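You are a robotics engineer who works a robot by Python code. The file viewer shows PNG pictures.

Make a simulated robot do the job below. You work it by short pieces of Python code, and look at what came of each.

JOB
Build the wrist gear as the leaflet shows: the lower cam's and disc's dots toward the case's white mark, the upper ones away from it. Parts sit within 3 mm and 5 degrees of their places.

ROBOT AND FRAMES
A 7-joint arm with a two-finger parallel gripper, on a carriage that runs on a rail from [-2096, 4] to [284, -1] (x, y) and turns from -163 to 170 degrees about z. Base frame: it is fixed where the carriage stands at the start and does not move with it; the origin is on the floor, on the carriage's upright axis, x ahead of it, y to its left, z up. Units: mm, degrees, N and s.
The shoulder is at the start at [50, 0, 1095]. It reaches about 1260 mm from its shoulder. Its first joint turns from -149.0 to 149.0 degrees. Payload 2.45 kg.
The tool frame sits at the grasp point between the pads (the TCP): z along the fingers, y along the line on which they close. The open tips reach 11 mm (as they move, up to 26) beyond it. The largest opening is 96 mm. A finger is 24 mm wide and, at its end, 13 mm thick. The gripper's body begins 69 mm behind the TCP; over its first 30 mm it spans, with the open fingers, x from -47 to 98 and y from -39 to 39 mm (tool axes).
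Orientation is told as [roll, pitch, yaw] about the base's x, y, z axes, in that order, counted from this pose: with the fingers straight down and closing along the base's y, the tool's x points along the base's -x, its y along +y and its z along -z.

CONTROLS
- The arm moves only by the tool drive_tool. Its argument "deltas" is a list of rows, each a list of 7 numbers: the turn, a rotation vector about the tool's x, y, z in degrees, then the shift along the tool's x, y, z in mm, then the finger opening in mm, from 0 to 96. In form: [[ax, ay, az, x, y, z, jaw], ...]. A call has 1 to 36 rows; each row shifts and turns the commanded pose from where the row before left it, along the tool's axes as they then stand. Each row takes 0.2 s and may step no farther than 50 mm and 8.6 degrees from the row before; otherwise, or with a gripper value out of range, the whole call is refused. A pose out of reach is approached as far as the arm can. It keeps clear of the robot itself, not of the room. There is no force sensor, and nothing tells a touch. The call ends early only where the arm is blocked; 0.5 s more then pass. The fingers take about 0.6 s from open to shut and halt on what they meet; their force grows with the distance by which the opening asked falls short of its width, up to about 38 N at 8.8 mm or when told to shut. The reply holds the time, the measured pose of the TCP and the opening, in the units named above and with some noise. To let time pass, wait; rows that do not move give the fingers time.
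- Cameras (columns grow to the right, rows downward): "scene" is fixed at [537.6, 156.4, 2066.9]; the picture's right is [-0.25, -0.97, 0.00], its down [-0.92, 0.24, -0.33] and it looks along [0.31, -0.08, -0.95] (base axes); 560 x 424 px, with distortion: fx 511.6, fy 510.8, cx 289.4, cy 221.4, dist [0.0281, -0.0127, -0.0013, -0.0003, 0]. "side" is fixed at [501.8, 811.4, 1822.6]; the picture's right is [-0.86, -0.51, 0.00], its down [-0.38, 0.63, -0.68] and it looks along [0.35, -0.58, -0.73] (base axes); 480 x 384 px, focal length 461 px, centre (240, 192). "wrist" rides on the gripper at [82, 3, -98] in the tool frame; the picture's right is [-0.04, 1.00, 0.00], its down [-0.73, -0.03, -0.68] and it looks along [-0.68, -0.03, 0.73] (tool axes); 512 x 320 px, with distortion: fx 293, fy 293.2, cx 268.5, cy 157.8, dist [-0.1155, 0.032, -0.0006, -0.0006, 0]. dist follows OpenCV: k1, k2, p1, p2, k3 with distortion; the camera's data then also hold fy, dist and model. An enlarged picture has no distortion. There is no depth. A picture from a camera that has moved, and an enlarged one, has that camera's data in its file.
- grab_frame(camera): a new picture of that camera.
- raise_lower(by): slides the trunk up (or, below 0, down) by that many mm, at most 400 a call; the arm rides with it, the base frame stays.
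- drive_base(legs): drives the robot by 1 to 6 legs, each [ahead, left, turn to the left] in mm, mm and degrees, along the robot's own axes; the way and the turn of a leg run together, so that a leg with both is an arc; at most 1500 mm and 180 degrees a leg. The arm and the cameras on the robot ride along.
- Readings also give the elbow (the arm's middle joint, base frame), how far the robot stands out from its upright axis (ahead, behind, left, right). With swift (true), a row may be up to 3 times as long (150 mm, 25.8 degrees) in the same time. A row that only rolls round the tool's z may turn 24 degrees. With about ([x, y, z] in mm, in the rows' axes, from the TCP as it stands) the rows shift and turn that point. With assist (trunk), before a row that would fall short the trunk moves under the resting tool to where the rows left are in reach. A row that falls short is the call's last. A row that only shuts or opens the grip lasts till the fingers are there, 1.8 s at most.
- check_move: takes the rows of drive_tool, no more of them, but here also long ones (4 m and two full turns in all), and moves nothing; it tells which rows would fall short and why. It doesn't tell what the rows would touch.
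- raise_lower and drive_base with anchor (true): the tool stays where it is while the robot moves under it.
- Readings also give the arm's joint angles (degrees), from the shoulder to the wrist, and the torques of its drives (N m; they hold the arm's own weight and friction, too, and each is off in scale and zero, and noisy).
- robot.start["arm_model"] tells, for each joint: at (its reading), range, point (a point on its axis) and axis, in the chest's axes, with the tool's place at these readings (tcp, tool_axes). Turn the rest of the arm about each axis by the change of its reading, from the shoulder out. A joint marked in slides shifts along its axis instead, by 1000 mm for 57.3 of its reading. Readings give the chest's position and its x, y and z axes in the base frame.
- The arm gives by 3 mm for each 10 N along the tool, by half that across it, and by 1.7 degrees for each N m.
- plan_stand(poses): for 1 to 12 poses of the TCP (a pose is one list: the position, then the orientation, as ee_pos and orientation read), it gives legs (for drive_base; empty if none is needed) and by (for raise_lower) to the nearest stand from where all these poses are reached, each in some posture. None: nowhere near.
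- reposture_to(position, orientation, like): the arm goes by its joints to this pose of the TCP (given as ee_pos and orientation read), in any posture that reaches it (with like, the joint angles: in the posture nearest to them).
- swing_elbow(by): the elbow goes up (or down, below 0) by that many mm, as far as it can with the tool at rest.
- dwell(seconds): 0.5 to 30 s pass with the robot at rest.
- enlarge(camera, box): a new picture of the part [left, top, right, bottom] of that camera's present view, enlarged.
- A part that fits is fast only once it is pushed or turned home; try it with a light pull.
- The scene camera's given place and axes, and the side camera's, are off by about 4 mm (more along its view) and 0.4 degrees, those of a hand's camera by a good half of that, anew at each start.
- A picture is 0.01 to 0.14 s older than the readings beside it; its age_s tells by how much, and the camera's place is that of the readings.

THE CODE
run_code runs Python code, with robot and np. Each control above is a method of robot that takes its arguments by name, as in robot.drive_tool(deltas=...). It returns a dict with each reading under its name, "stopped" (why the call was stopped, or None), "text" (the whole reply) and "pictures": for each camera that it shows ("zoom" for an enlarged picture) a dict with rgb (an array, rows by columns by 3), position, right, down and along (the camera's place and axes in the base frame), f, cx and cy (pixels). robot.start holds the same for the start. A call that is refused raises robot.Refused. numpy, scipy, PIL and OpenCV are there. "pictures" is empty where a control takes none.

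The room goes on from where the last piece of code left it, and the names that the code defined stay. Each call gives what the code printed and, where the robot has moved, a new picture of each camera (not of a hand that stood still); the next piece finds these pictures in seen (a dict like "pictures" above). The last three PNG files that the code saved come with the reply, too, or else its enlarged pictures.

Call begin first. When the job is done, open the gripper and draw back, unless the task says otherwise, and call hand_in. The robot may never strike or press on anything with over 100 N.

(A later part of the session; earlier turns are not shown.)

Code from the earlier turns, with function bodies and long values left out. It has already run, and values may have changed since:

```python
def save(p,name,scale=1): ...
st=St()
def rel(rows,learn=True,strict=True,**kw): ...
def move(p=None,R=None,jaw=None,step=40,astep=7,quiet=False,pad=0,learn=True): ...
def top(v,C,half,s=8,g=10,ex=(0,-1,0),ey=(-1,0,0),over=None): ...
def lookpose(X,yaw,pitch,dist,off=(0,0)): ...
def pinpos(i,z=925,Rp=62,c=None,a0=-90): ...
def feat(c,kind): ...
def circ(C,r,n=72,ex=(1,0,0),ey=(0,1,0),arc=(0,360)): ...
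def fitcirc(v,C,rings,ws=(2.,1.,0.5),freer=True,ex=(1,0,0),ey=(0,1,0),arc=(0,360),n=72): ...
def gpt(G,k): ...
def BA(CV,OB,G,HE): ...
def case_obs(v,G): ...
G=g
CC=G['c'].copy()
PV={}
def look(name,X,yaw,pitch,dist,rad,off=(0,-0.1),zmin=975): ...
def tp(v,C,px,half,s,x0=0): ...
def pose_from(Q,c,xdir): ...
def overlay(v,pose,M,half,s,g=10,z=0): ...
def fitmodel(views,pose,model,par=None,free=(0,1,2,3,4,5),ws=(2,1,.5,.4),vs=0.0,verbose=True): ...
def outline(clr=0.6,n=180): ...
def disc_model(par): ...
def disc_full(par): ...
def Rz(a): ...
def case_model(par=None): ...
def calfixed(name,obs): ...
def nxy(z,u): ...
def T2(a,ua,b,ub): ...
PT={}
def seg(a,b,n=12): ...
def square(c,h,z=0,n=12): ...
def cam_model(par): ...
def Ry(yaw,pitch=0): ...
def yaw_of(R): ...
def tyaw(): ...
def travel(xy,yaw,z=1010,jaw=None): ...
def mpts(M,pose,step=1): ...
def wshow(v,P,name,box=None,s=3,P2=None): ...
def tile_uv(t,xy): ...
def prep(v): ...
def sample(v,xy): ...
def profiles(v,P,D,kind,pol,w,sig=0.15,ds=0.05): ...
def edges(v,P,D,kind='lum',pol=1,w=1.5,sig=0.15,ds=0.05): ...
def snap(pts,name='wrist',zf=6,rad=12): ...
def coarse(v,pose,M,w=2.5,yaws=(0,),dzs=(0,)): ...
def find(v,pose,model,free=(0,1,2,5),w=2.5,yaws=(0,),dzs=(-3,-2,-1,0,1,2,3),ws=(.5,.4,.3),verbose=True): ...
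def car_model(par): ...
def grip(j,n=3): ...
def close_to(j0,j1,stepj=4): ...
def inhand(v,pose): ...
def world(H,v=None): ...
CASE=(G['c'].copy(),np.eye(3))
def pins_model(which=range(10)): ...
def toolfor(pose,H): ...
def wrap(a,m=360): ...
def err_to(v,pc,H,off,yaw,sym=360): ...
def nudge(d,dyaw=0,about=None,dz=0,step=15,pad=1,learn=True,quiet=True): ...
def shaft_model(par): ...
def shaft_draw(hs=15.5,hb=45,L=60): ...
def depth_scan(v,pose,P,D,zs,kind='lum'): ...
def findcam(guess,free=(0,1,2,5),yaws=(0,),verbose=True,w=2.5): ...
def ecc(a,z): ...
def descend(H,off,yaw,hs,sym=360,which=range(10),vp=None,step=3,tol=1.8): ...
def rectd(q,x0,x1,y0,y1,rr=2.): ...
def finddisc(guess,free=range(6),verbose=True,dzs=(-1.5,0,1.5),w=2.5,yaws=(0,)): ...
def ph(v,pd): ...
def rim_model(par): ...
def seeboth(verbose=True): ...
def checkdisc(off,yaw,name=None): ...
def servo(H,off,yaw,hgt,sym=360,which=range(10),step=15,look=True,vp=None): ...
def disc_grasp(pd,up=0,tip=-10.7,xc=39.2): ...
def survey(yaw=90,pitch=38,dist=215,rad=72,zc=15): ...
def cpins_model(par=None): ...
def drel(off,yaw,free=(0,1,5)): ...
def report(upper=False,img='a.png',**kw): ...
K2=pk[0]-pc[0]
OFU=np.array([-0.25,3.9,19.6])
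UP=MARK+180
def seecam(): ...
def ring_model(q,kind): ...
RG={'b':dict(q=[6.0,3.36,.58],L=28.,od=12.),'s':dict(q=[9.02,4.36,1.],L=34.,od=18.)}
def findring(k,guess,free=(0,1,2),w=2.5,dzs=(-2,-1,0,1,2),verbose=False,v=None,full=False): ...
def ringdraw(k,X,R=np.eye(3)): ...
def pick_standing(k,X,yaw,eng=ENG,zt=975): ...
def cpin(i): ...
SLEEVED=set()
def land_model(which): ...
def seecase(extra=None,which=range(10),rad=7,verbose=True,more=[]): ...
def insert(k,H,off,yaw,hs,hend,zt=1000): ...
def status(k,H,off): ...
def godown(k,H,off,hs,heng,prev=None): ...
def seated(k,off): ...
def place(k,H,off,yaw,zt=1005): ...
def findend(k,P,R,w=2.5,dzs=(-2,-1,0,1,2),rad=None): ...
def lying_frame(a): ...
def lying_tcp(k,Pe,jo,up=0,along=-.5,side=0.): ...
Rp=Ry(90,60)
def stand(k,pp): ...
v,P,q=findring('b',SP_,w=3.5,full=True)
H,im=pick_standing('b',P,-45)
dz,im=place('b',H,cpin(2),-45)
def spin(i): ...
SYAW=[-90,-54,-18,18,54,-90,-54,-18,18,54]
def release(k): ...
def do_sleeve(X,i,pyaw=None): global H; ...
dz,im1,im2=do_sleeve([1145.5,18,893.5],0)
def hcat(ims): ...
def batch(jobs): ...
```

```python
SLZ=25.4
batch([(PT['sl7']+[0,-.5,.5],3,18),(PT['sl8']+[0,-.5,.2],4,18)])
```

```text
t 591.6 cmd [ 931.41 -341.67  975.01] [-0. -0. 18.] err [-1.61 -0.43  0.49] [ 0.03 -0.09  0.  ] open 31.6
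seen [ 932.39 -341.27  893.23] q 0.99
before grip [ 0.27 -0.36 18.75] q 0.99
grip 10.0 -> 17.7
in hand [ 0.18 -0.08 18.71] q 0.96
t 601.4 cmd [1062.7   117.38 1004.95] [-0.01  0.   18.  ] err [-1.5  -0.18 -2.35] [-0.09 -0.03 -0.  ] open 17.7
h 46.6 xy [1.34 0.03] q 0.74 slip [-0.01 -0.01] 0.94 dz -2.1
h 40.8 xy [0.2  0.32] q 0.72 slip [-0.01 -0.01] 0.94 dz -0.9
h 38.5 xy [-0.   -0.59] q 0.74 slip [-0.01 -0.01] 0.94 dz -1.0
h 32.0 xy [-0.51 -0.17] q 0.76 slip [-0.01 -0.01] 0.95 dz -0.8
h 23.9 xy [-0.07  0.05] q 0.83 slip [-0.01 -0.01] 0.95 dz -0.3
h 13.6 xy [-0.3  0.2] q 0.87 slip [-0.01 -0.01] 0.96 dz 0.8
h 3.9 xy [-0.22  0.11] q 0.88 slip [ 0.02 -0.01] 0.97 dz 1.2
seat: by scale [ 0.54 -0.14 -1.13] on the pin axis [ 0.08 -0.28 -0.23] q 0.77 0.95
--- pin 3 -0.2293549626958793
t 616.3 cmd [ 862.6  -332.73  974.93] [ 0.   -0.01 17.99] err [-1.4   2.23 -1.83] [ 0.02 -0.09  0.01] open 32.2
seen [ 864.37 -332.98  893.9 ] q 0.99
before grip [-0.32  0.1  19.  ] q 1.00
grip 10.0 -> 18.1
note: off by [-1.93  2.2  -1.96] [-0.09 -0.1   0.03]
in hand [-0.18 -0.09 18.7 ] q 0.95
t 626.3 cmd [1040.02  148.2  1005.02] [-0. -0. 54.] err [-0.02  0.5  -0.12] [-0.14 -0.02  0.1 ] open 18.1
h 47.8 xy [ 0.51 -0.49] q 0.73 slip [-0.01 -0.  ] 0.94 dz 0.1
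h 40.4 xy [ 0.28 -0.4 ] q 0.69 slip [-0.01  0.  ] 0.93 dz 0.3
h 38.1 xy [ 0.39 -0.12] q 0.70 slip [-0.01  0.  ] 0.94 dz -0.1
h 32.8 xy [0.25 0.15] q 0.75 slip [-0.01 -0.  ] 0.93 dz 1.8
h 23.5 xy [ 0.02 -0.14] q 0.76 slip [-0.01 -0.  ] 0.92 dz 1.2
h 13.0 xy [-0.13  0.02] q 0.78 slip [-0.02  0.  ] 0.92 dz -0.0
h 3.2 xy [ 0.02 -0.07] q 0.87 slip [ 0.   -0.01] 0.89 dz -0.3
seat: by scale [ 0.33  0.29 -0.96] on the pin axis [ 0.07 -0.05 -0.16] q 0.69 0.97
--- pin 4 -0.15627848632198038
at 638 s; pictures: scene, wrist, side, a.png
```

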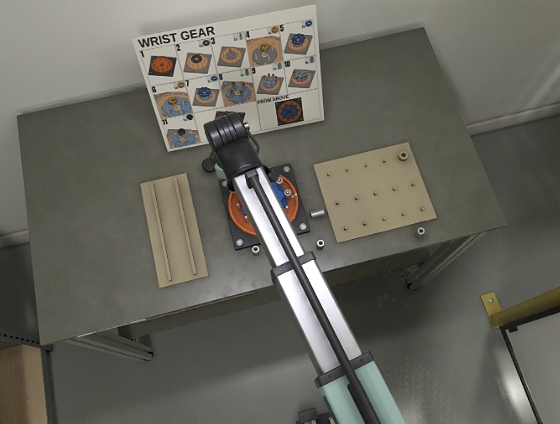

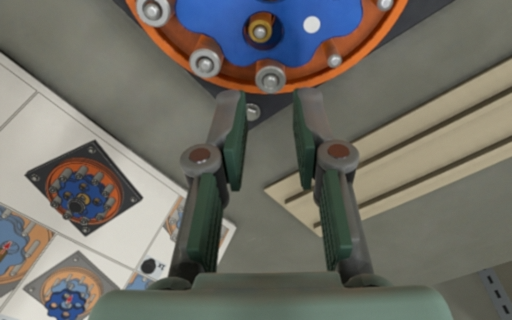

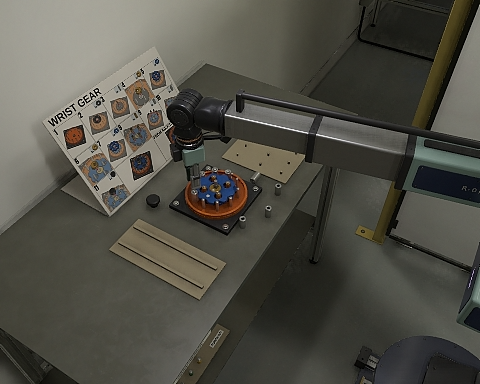

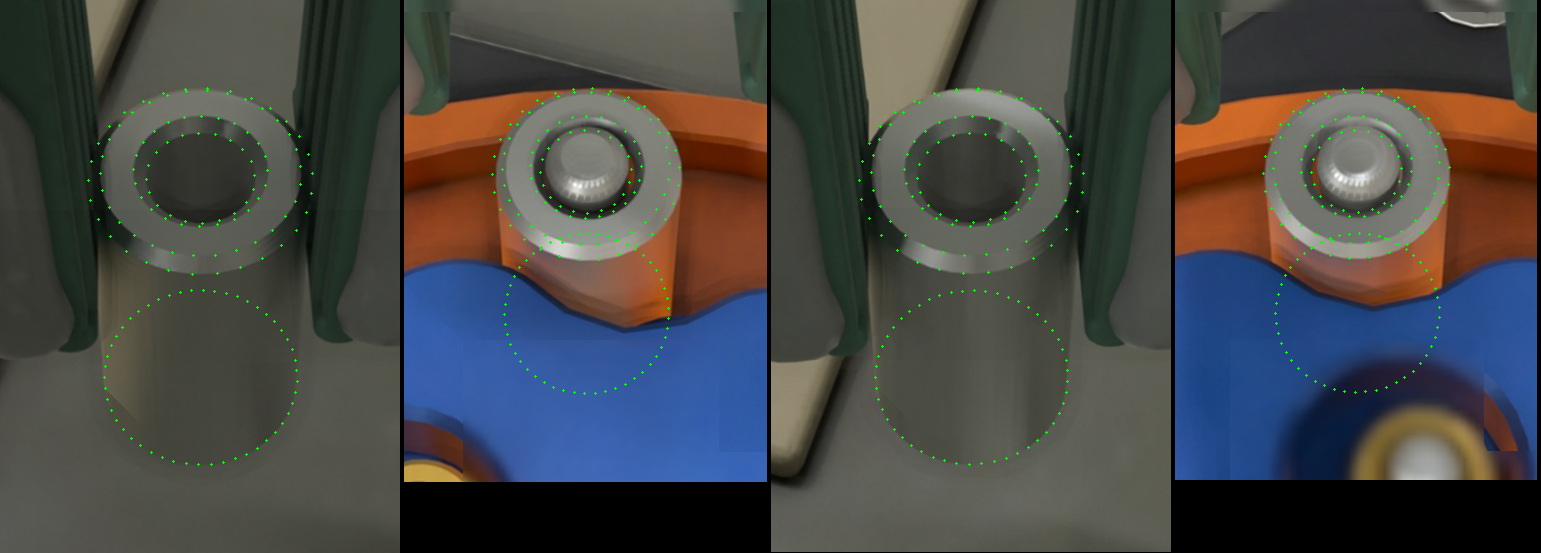

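```python
batch([(PT['sl9']+[.5,-.3,1],5,-30),(PT['sl1'],6,-20)])
```

```text
t 640.8 cmd [ 834.98 -252.2   974.94] [  0.    -0.01 -30.  ] err [-1.58  1.3  -1.74] [-0.1  -0.17  0.1 ] open 32.0
seen [ 835.3  -252.11  894.27] q 0.98
before grip [-0.02  0.35 19.33] q 0.97
grip 10.0 -> 18.0
note: off by [-1.53 -0.99 -3.33] [-0.17 -0.1   0.2 ]
in hand [ 0.02 -0.08 19.19] q 0.96
t 651.4 cmd [1003.86  160.26 1004.94] [ -0.  -0. -90.] err [-0.96  2.14 -0.14] [ 0.1  0.2 -0.2] open 18.0
h 47.5 xy [ 2.22 -0.3 ] q 0.70 slip [-0.06 -0.  ] 0.94 dz 0.1
h 39.8 xy [-1.5   0.23] q 0.70 slip [-0.06 -0.  ] 0.94 dz -0.3
h 39.1 xy [ 0.08 -0.59] q 0.64 slip [-0.06  0.  ] 0.95 dz -0.2
h 30.0 xy [0.23 0.61] q 0.72 slip [-0.06 -0.  ] 0.93 dz -0.4
h 25.1 xy [0.16 0.54] q 0.74 slip [-0.06 -0.  ] 0.91 dz 0.9
h 14.0 xy [0.39 0.06] q 0.67 slip [-0.07 -0.  ] 0.94 dz 0.4
h 2.0 xy [ 0.55 -0.19] q 0.73 slip [-0.06 -0.  ] 0.93 dz -1.3
seat: by scale [-0.24 -0.52 -1.15] on the pin axis [-0.22  0.01 -0.15] q 0.69 0.95
--- pin 5 -0.14892957436245524
t 666.4 cmd [891.9  144.48 974.97] [  0.  -0. -20.] err [-0.    0.02 -1.07] [ 0.19 -0.07 -0.2 ] open 31.9
seen [892.12 143.97 893.86] q 0.99
before grip [-0.33  0.42 18.88] q 0.99
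grip 10.0 -> 17.5
in hand [-0.54 -0.07 18.95] q 0.97
t 675.0 cmd [ 967.08  148.99 1004.97] [ -0.  -0. -54.] err [-0.38 -0.79 -1.37] [0.02 0.14 0.1 ] open 17.5
h 47.0 xy [0.44 0.3 ] q 0.74 slip [-0.02 -0.01] 0.97 dz -1.6
h 40.7 xy [-0.93 -0.35] q 0.79 slip [-0.02 -0.  ] 0.97 dz -0.0
h 38.1 xy [ 0.36 -0.36] q 0.80 slip [-0.03 -0.01] 0.96 dz 0.2
h 31.2 xy [0.18 0.48] q 0.79 slip [-0.03  0.  ] 0.96 dz -1.0
h 24.2 xy [0.33 0.29] q 0.81 slip [-0.02  0.  ] 0.96 dz 0.2
h 13.9 xy [0.16 0.17] q 0.77 slip [-0.02 -0.01] 0.93 dz -0.8
h 2.6 xy [-0.12  0.2 ] q 0.79 slip [ 0.01 -0.02] 0.98 dz -1.3
seat: by scale [ 0.1   0.27 -0.88] on the pin axis [ 0.19  0.13 -1.2 ] q 0.77 0.97
--- pin 6 -1.1972819307272857
at 687 s; pictures: scene, wrist, side, a.png
```

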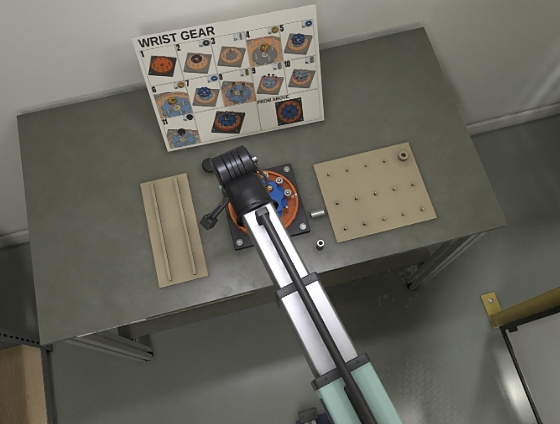

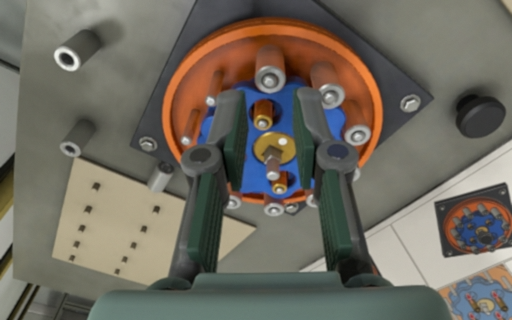

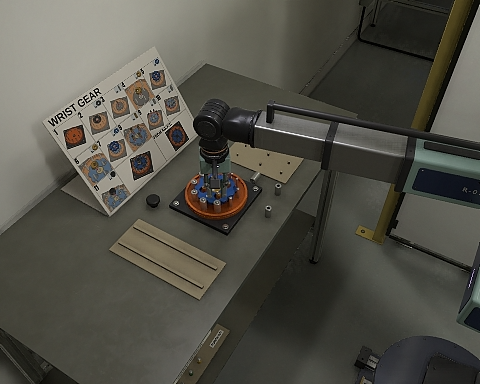

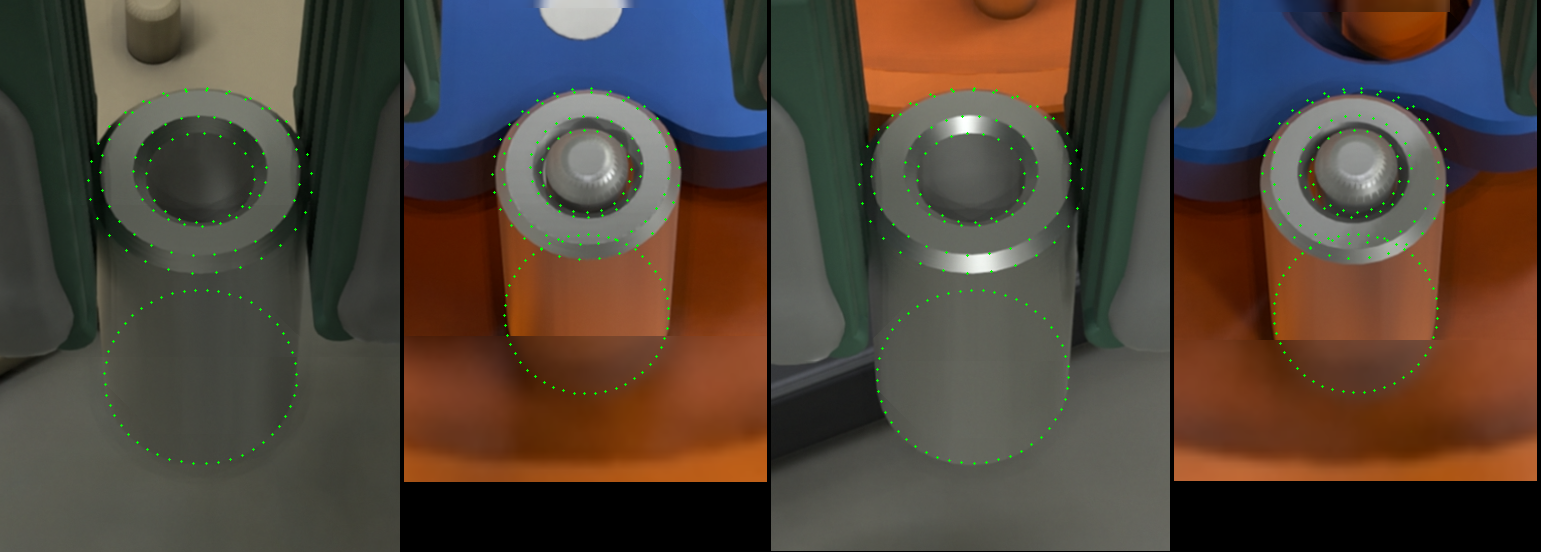

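```python
batch([(PT['sl2']+[.3,0,.4],7,-18),(PT['sl3']+[.3,0,.7],8,18)])
```

```text
t 688.6 cmd [851.74  77.25 974.95] [  0.    -0.   -18.01] err [ 0.96  0.35 -0.75] [-0.06 -0.19 -0.09] open 31.6
seen [851.54  76.84 894.09] q 0.98
before grip [ 0.16  0.51 18.81] q 0.97
grip 10.0 -> 17.4
in hand [ 0.38 -0.13 18.48] q 0.94
t 696.8 cmd [ 945.19  117.6  1005.  ] [  0.  -0. -18.] err [ 0.31 -1.8  -1.2 ] [-0.  0.  0.] open 17.4
h 46.7 xy [-0.68  1.29] q 0.83 slip [-0.02 -0.01] 0.96 dz -0.7
h 40.7 xy [ 0.9  -0.23] q 0.86 slip [-0.03 -0.01] 0.95 dz -0.7
h 38.0 xy [-0.59 -0.11] q 0.87 slip [-0.03 -0.01] 0.96 dz -1.7
h 33.1 xy [ 0.26 -0.19] q 0.87 slip [-0.04 -0.01] 0.95 dz 1.7
h 33.0 xy [0.38 0.11] q 0.89 slip [-0.03 -0.01] 0.94 dz 1.7
h 33.0 xy [0.36 0.11] q 0.89 slip [-0.03 -0.01] 0.95 dz 1.6
h 32.8 xy [-0.1 -0. ] q 0.89 slip [-0.03 -0.  ] 0.95 dz 1.5
h 32.8 xy [-0.17 -0.07] q 0.87 slip [-0.03  0.01] 0.95 dz 1.1
h 24.5 xy [-0.26  0.01] q 0.88 slip [-0.03  0.06] 0.97 dz 1.2
h 13.3 xy [-0.29  0.02] q 0.89 slip [-0.02  0.06] 0.97 dz -0.5
h 3.6 xy [-0.36  0.09] q 0.80 slip [-0.04  0.06] 0.97 dz -0.0
seat: by scale [ 0.36  0.28 -1.02] on the pin axis [ 0.14  0.37 -0.55] q 0.79 0.96
--- pin 7 -0.5515182625530315
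t 712.0 cmd [866.92  -9.19 974.99] [-0.  0. 18.] err [ 1.58  1.79 -0.79] [ 0.  -0.   0.1] open 31.9
seen [867.02 -10.1  893.27] q 0.99
before grip [ 0.34  0.43 19.08] q 0.98
grip 10.0 -> 17.5
in hand [ 0.34 -0.13 18.92] q 0.95
t 720.2 cmd [ 944.93   79.55 1005.  ] [-0.  0. 18.] err [ 0.27 -0.45  1.5 ] [-0.19 -0.06  0.  ] open 17.5
h 47.4 xy [ 0.42 -0.23] q 0.81 slip [-0.   -0.01] 0.94 dz 0.0
h 40.7 xy [-0.27 -0.04] q 0.81 slip [-0.02 -0.01] 0.93 dz -0.1
h 38.1 xy [-0.28 -0.03] q 0.84 slip [-0.02 -0.01] 0.94 dz -0.6
h 32.0 xy [-0.37  0.31] q 0.85 slip [-0.02 -0.01] 0.92 dz -0.0
h 22.9 xy [-0.41  0.23] q 0.84 slip [-0.02 -0.01] 0.90 dz 0.6
h 14.1 xy [-0.53  0.26] q 0.83 slip [-0.02 -0.  ] 0.93 dz -0.6
h 2.9 xy [-0.64 -0.01] q 0.79 slip [0.02 0.  ] 0.97 dz 0.5
seat: by scale [ 0.67  0.37 -1.71] on the pin axis [-0.05  0.17 -0.3 ] q 0.78 0.90
--- pin 8 -0.29514339617946916
at 732 s; pictures: scene, wrist, side, a.png
```

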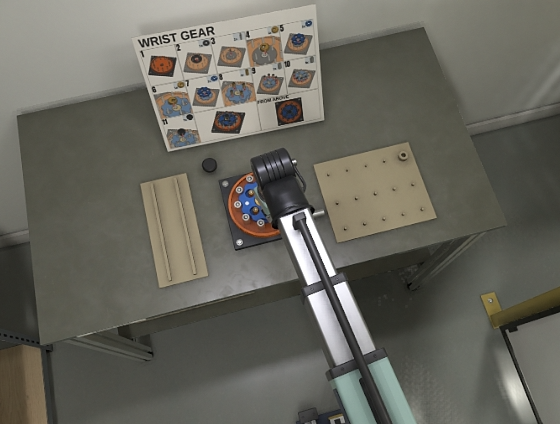

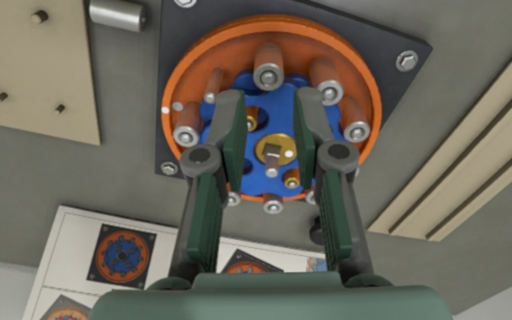

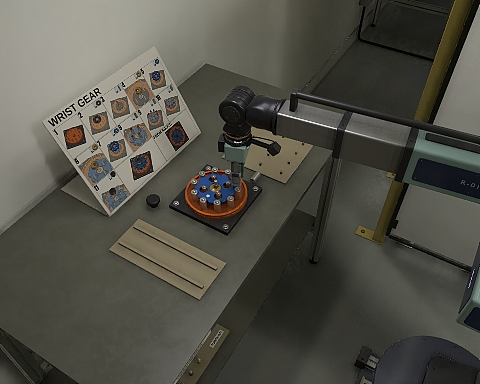

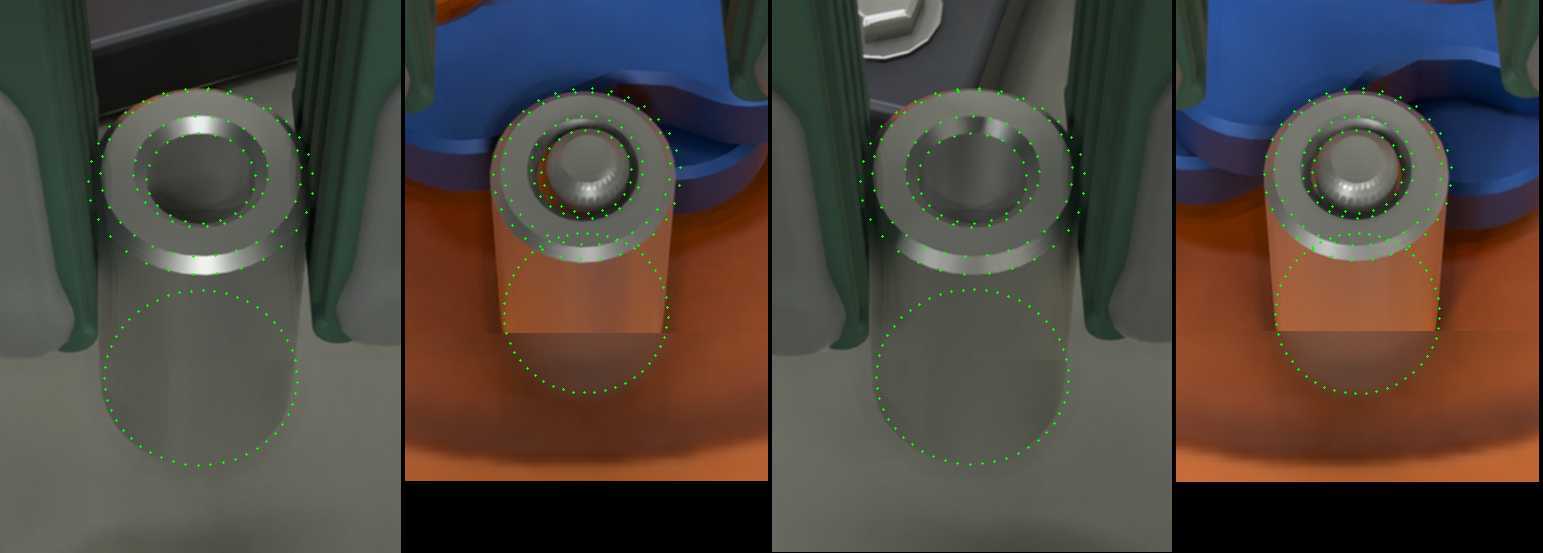

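```python
aL=90.4; f,RL=lying_frame(aL); Rg=Ry(aL,-30)
Pe=np.array([949.3,-25.2,869.])-17*f
p=lying_tcp('s',Pe,30,30,along=-1.5)
travel([p[0],p[1]],aL,990,jaw=30)
move([p[0],p[1],960],Rg,quiet=True); move(p,Rg,step=12,pad=1)
v,P,q=findend('s',Pe,RL,rad=30); print(P,Pe,q)
assert q>.75
move(lying_tcp('s',P,30,10,along=-1.5),step=7,pad=1,quiet=True)
v,P,q=findend('s',P,RL); print(P,q)
assert q>.75
move(lying_tcp('s',P,30,0.3,along=-1.5),step=4,pad=1)
v,P,q=findend('s',P,RL,rad=25); d=lying_tcp('s',P,30,0,along=-1.5)-st.p; print(P,q,d)
save(wshow(v,ringdraw('s',P,RL),None,box=[-.3,-.4,.3,.05]),'a.png')
```

```text
t 735.1 cmd [949.52 -54.78 989.95] [ 0.   -0.01 90.4 ] err [ 0.38  1.38 -0.85] [ 0.19  0.2  -0.1 ] open 30.0
t 738.0 cmd [949.49 -54.77 916.02] [ -0.   -30.01  90.39] err [-0.89 -0.33 -1.52] [ 0.19 -0.17 -0.29] open 30.0
[949.81 -41.87 867.99] [949.42 -42.2  869.  ] 0.9663461538461539
[949.72 -42.15 867.85] 0.9615384615384616
t 740.1 cmd [949.69 -39.92 889.19] [ -0.01 -30.02  90.38] err [-0.79  0.52  0.81] [ 0.18 -0.17 -0.28] open 30.0
[949.96 -42.22 867.8 ] 0.9567307692307693 [ 0.25  0.11 -0.3 ]
at 740 s; pictures: scene, wrist, side, a.png
```

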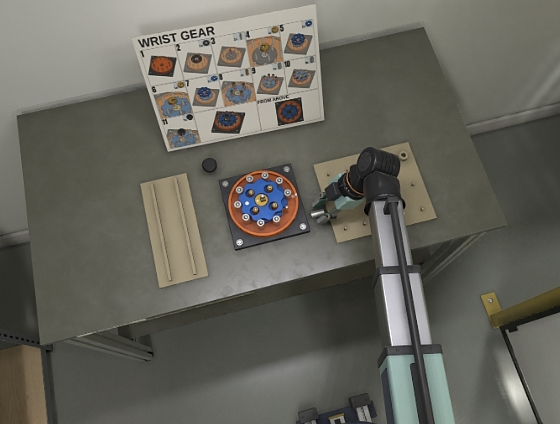

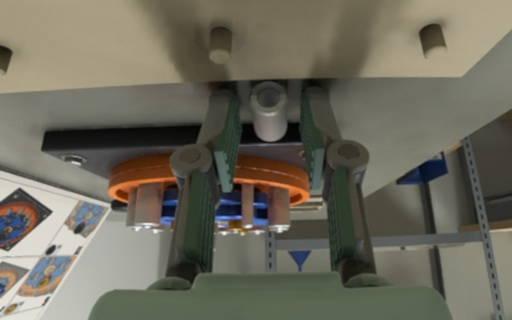

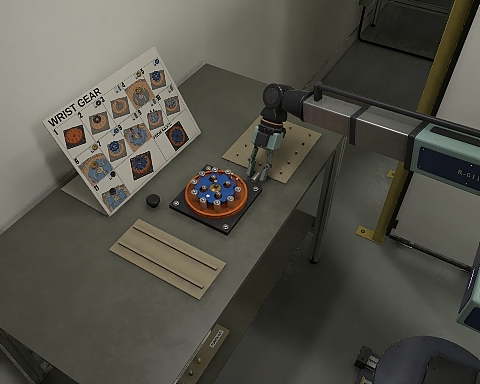

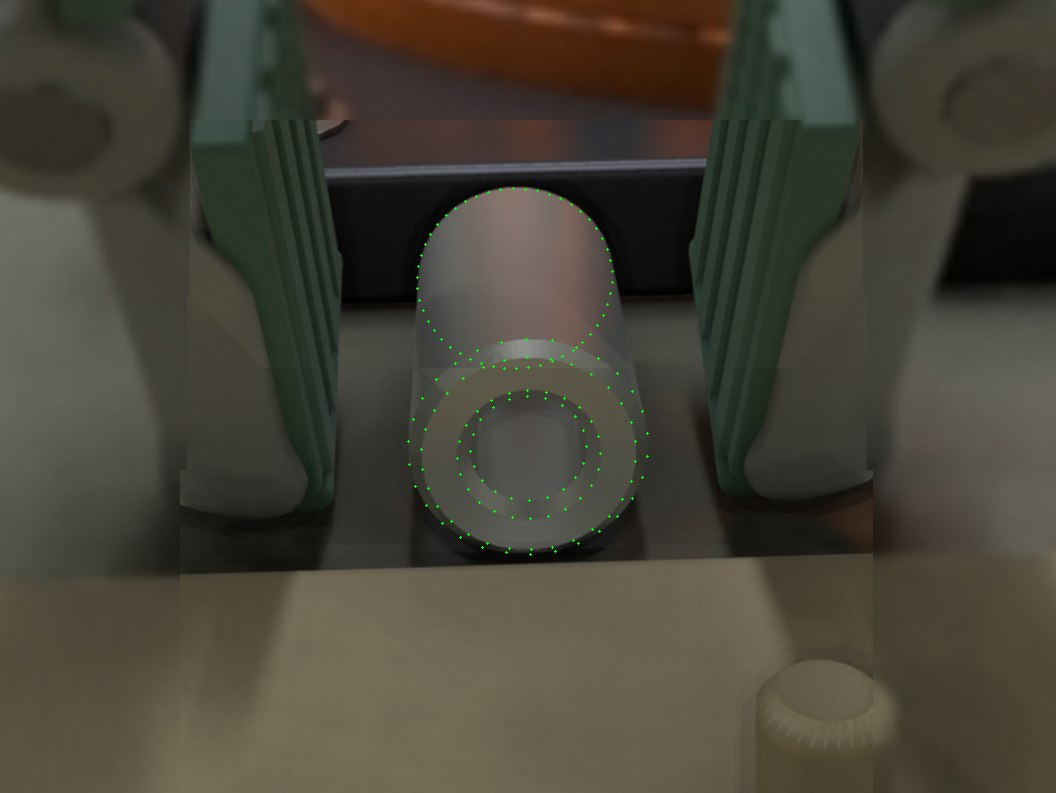

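```python
close_to(30,9,3.4)
move(st.p+[0,0,10],step=4,quiet=True); move(st.p+[0,-10,50],step=20,pad=1)
v,P,q=findend('s',P+[0,-10,60],RL,rad=25); print(P,q); assert q>.75
HL=(v.R.T@(P-v.p),v.R.T@RL); print(HL[0])
im1=wshow(v,ringdraw('s',P,RL),None)
SP_=np.array([1125,-290,860+33.7]); pp=SP_-Rp@HL[0]
move([1000,-150,1010.],Ry(90,0),quiet=True); move(pp+[0,0,100],Rp,astep=6,quiet=True); move(pp+[0,0,25],step=20,pad=1); st.yaw=90
w=world(HL); v,P,q=findend('s',w[0],w[1],rad=25); h=v.R.T@(P-v.p); print(h,q); im2=wshow(v,ringdraw('s',P,w[1]),None)
assert q>.75 and np.linalg.norm(h-HL[0])<1
stand('s',pp)
v,P,q=findring('s',SP_,w=3.5,full=True); print(P,q); save(hcat([im1,im2,wshow(v,ringdraw('s',P),None)]),'a.png',1.3)
```

```text
grip 9 -> 18.2
t 744.1 cmd [949.67 -49.9  949.14] [ -0.02 -30.01  90.38] err [-0.07  1.3  -1.34] [-0.11 -0.07 -0.22] open 18.2
[949.77 -52.75 928.15] 0.9855769230769231
[12.94 -0.06 16.77]
t 750.0 cmd [1124.94 -269.    915.9 ] [-0.   60.01 90.  ] err [0.36 0.1  0.6 ] [ 0.11  0.15 -0.17] open 18.2
[12.93 -0.06 16.81] 1.0
t 752.4 cmd [1124.94 -269.01  889.58] [-0.   60.01 90.01] err [0.26 0.71 0.72] [-0.09  0.05 -0.1 ] open 18.2
[12.87 -0.07 16.91] 0.9951923076923077
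t 757.4 cmd [1124.93 -251.63  944.53] [ 0.01 60.02 90.02] err [-1.23  2.73  0.17] [-0.08 -0.   -0.11] open 32.1
[1125.82 -289.55  893.33] 1.0
at 757 s; pictures: scene, wrist, side, a.png
```

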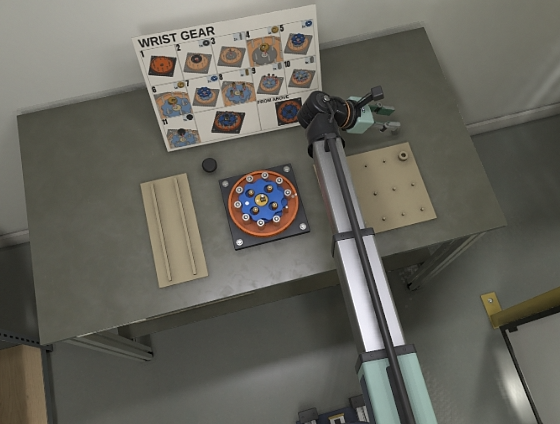

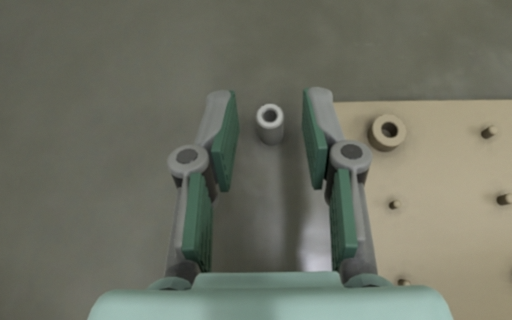

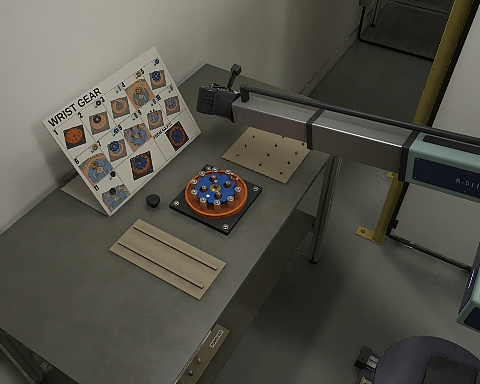

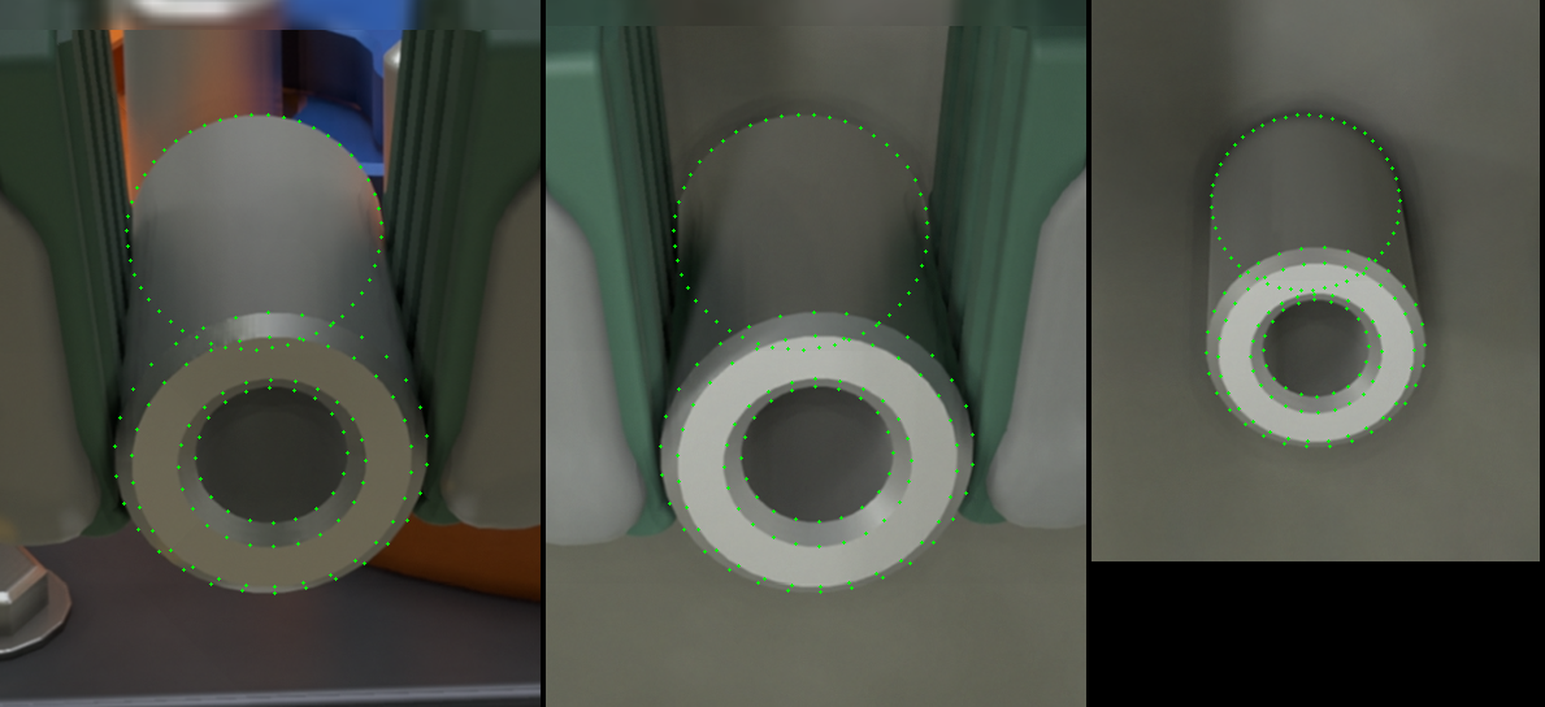

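```python
move([1110,-270,990],Ry(90),astep=6,quiet=True); st.yaw=90
batch([(P,9,54)])
if 9 in SLEEVED:
    travel([1090,230],-90,1010,jaw=96)
    Xk=np.array([1140.5,205.7,886.6])
    move([1140,260,990],Ry(-90),quiet=True)
    p,R=lookpose(Xk-[0,0,13],-90,-25,190,(0,-0.15)); print(p); p[2]=max(p[2],925); move(p,R,step=20,pad=1)
    vk=snap([Xk-[0,0,13]],rad=30); save(top(vk,Xk-[0,0,13],28,14,5,ex=(-1,0,0),ey=(0,0,-1)),'b.png')
```

```text
t 762.0 cmd [1125.8  -289.57  975.03] [-0.01  0.   54.  ] err [-1.1  -0.23  0.87] [ 0.09 -0.06 -0.1 ] open 32.1
seen [1125.77 -288.46  892.93] q 1.00
before grip [ 0.18  0.34 18.67] q 0.98
grip 10.0 -> 17.3
in hand [ 0.35 -0.07 18.33] q 0.94
t 771.8 cmd [ 967.21   48.64 1004.99] [-0.  0. 54.] err [0.59 0.26 0.71] [ 0.   0.  -0.1] open 17.3
h 47.6 xy [0.43 0.22] q 0.78 slip [0.01 0.  ] 0.96 dz 0.3
h 40.2 xy [-0.46  0.47] q 0.77 slip [0.   0.01] 0.95 dz 0.1
h 38.0 xy [ 0.08 -0.49] q 0.81 slip [0.01 0.  ] 0.91 dz -1.1
h 32.4 xy [-0.01  0.34] q 0.80 slip [0.01 0.  ] 0.94 dz 0.9
h 23.8 xy [0.1 0.2] q 0.88 slip [0. 0.] 0.91 dz 0.6
h 13.8 xy [-0.33  0.31] q 0.76 slip [-0.    0.01] 0.92 dz -0.2
h 3.5 xy [-0.19  0.25] q 0.77 slip [-0.03  0.  ] 0.94 dz -0.4
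seat: by scale [-0.14  0.17 -1.12] on the pin axis [-0.17  0.14 -1.03] q 0.77 0.98
--- pin 9 -1.0276051468683818
t 789.2 cmd [1090.    229.99 1010.  ] [ -0.   0. -90.] err [-0.2  -0.99  0.6 ] [-0.   0.4  0.1] open 96.0
[1142.22  253.47  916.78]
t 791.5 cmd [1142.26  253.47  925.11] [  0.   -24.99 -90.01] err [ 0.14 -0.77  2.09] [ 0.19  0.09 -0.04] open 96.0
at 791 s; pictures: scene, wrist, side, a.png, b.png
```

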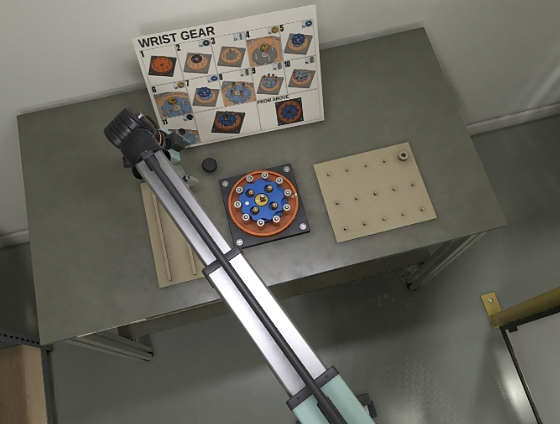

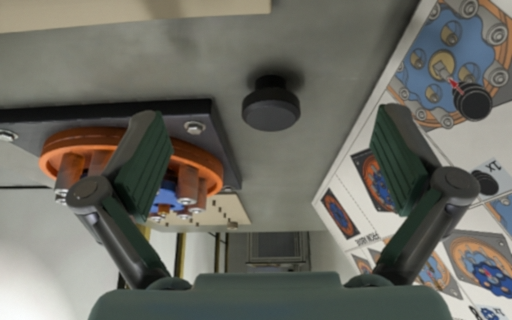

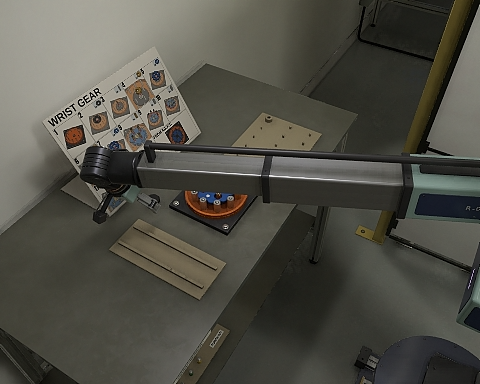

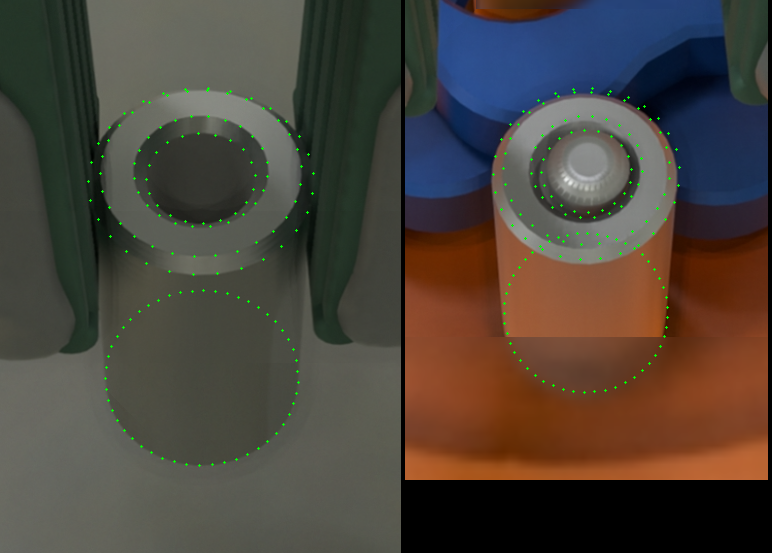

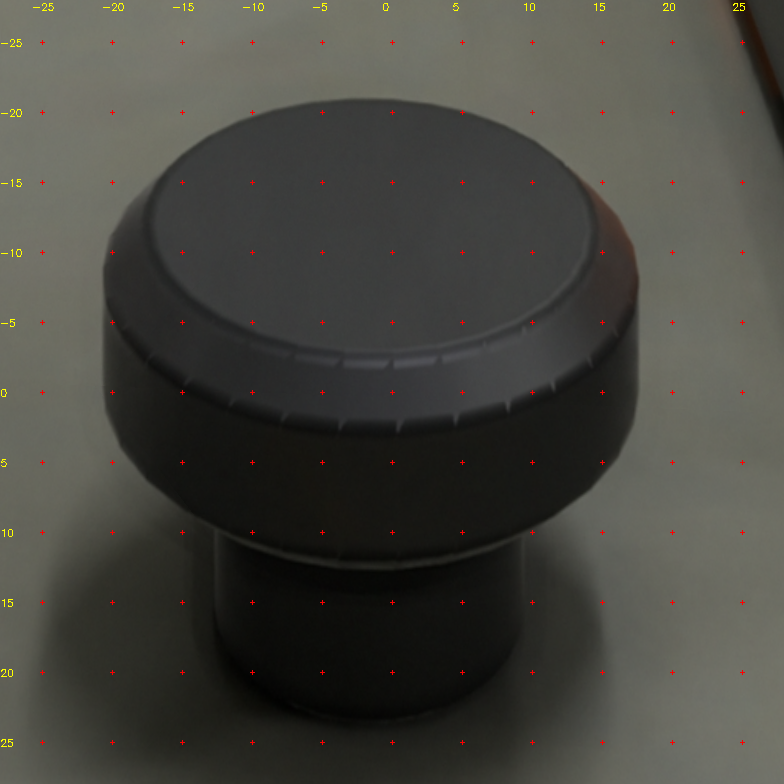

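```python
def knob_model(par=[]):
    r0,r1,c=par if len(par) else NP
    return [(*circ([0,0,0],r0,72),'lum',0),(*circ([0,0,-c],r1,96),'lum',0)]
NP=np.array([15.6,18.9,3.2])
def knob_draw(X,R=np.eye(3)): return np.vstack([mpts(knob_model(),(X,R),2),circ([0,0,-12],19,50)[0]@R.T+X,circ([0,0,-28],11,40)[0]@R.T+X])
for vv in PV['knob']+[vk]:
    pn=find(vv,(Xk,np.eye(3)),knob_model,free=(0,1,2)); fitmodel([vv],(pn[0],np.eye(3)),knob_model,NP,free=(0,1),ws=(.5,.4,.3))
move([1130,260,1000],Ry(-90),quiet=True)
def survey(yaw=90,pitch=38,dist=215,rad=76,zc=15):
    p,R=lookpose(CC+[0,0,zc],yaw,pitch,dist,(0,-0.08)); 
    if st.p[2]<985: move([st.p[0],st.p[1],995],Ry(tyaw()),quiet=True)
    p[2]=max(p[2],990); move(p,R,jaw=96,pad=2,quiet=True); st.yaw=yaw
    v=snap([CC+[0,0,zc]],rad=rad); pc=find(v,CASE,land_model(range(10)),dzs=(-1.5,0,1.5),ws=(.8,.5,.35)); return v,pc
v,pc=survey(yaw=-90)
ps=find(v,(pc[0]+[0,0,43.5],np.eye(3)),lambda par=[]: shaft_model([])[:2],free=(0,1)); SH=ps[0]-pc[0]; print('shaft',SH)
pd=find(v,(pc[0]+OFU,Rz(UP)),disc_full,free=range(6),dzs=(-1,0,1)); print('upper',pd[0]-pc[0],wrap(yaw_of(pd[1])-yaw_of(pc[1])-UP))
pk=find(v,(pc[0]+K2,Rz(UP)),cam_model,free=(0,1,2,5),yaws=(-2,0,2)); print('cam2',pk[0]-pc[0],wrap(yaw_of(pk[1])-yaw_of(pc[1])-UP))
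save(top(v,pc[0]+[0,0,22],88,6.5,0),'a.png')
```

```text
fit p [1140.96  205.45  885.74] rot [0. 0. 0.] par [] rms 0.079 inl 0.99 
fit p [1140.99  205.46  885.74] rot [0. 0. 0.] par [15.55 18.93  3.3 ] rms 0.068 inl 0.99 
fit p [1140.33  205.46  886.38] rot [0. 0. 0.] par [] rms 0.076 inl 0.98 
fit p [1140.32  205.43  886.38] rot [0. 0. 0.] par [15.51 19.    3.73] rms 0.064 inl 0.99 
fit p [1142.06  207.34  887.31] rot [0. 0. 0.] par [] rms 0.091 inl 0.91 
fit p [1142.07  207.31  887.31] rot [0. 0. 0.] par [15.6  18.87  3.27] rms 0.089 inl 0.92 
fit p [1004.75   98.59  890.77] rot [ 0.    0.   -0.38] par [] rms 0.103 inl 0.92 
fit p [1004.58   98.72  934.27] rot [0. 0. 0.] par [] rms 0.117 inl 0.86 
shaft [-0.17  0.13 43.5 ]
fit p [1004.91  102.    909.43] rot [-0.07  0.12 90.22] par [] rms 0.056 inl 0.86 
upper [ 0.16  3.4  18.66] 0.7753935428174259
fit p [1004.72  102.48  910.17] rot [ 0.    0.   91.04] par [] rms 0.049 inl 1.00 
cam2 [-0.02  3.89 19.4 ] 1.5935011790586486
at 795 s; pictures: scene, wrist, side, a.png
```

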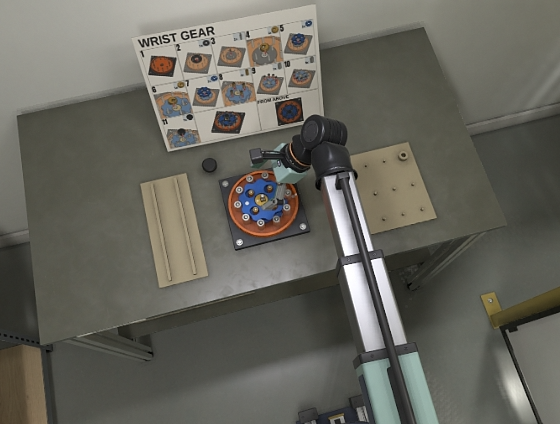

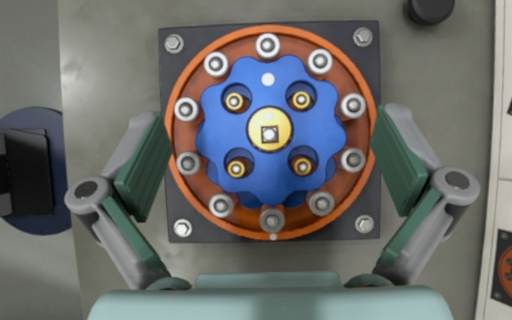

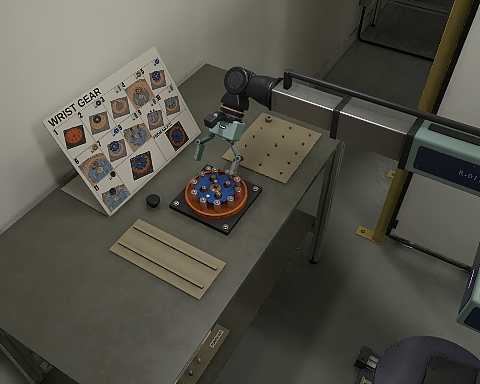

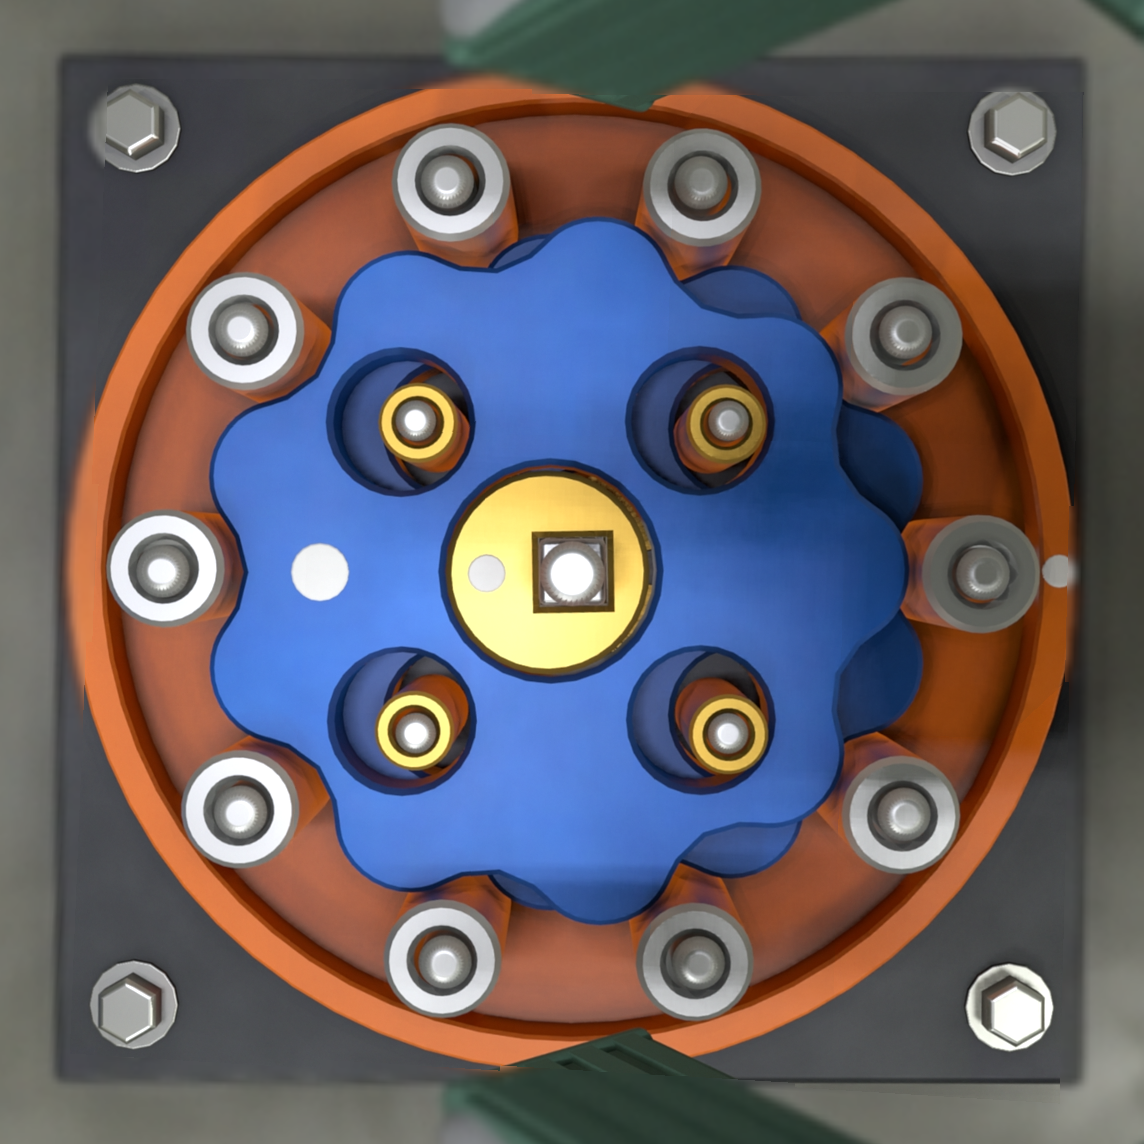

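```python
NP=np.array([15.55,18.92,3.3])
def findknob(g,free=(0,1,2),w=2.5):
    v=snap([g-[0,0,8]],rad=28); pn=find(v,(np.array(g,float),np.eye(3)),knob_model,free=free,w=w,verbose=False,dzs=(-2,-1,0,1,2)); return v,pn[0],fitmodel.q
move([1060,130,1005],Ry(-90),quiet=True); st.yaw=-90
travel(Xk[:2],0,1000,jaw=54)
move(Xk+[0,0,40],pad=1,quiet=True)
v,P,q=findknob(Xk); print(P,q); assert q>.75
move(P+[0,0,12],step=7,pad=1,quiet=True)
v,P,q=findknob(P); h=v.R.T@(P-v.p); print(h,q); assert q>.7
if abs(h[1])>.6: nudge(P-st.p)
close_to(54,28,3.2)
move(st.p+[0,0,12],step=6,quiet=True); move(st.p+[0,0,25],step=25,pad=1,quiet=True)
v,P,q=findknob(st.p+st.R@h); H=(v.R.T@(P-v.p),v.R.T.copy()); print(H[0],q)
pn,_=fitmodel([v],(P,np.eye(3)),knob_model,None,free=(0,1,2,3,4),ws=(.4,.3))
save(wshow(v,knob_draw(P),None),'a.png',1.3)
```

```text
t 799.5 cmd [1140.46  205.73  999.99] [-0.  0.  0.] err [-1.76  0.17  0.21] [-0.1  0.3  0.1] open 54.1
[1142.44  205.38  886.99] 0.9940476190476191
[ 0.02  0.2  12.63] 0.9642857142857143
grip 28 -> 37.6
[-0.47 -0.1  12.68] 0.9642857142857143
fit p [1142.69  205.33  923.51] rot [0.18 0.2  0.  ] par [] rms 0.084 inl 0.96
at 806 s; pictures: scene, wrist, side, a.png
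```

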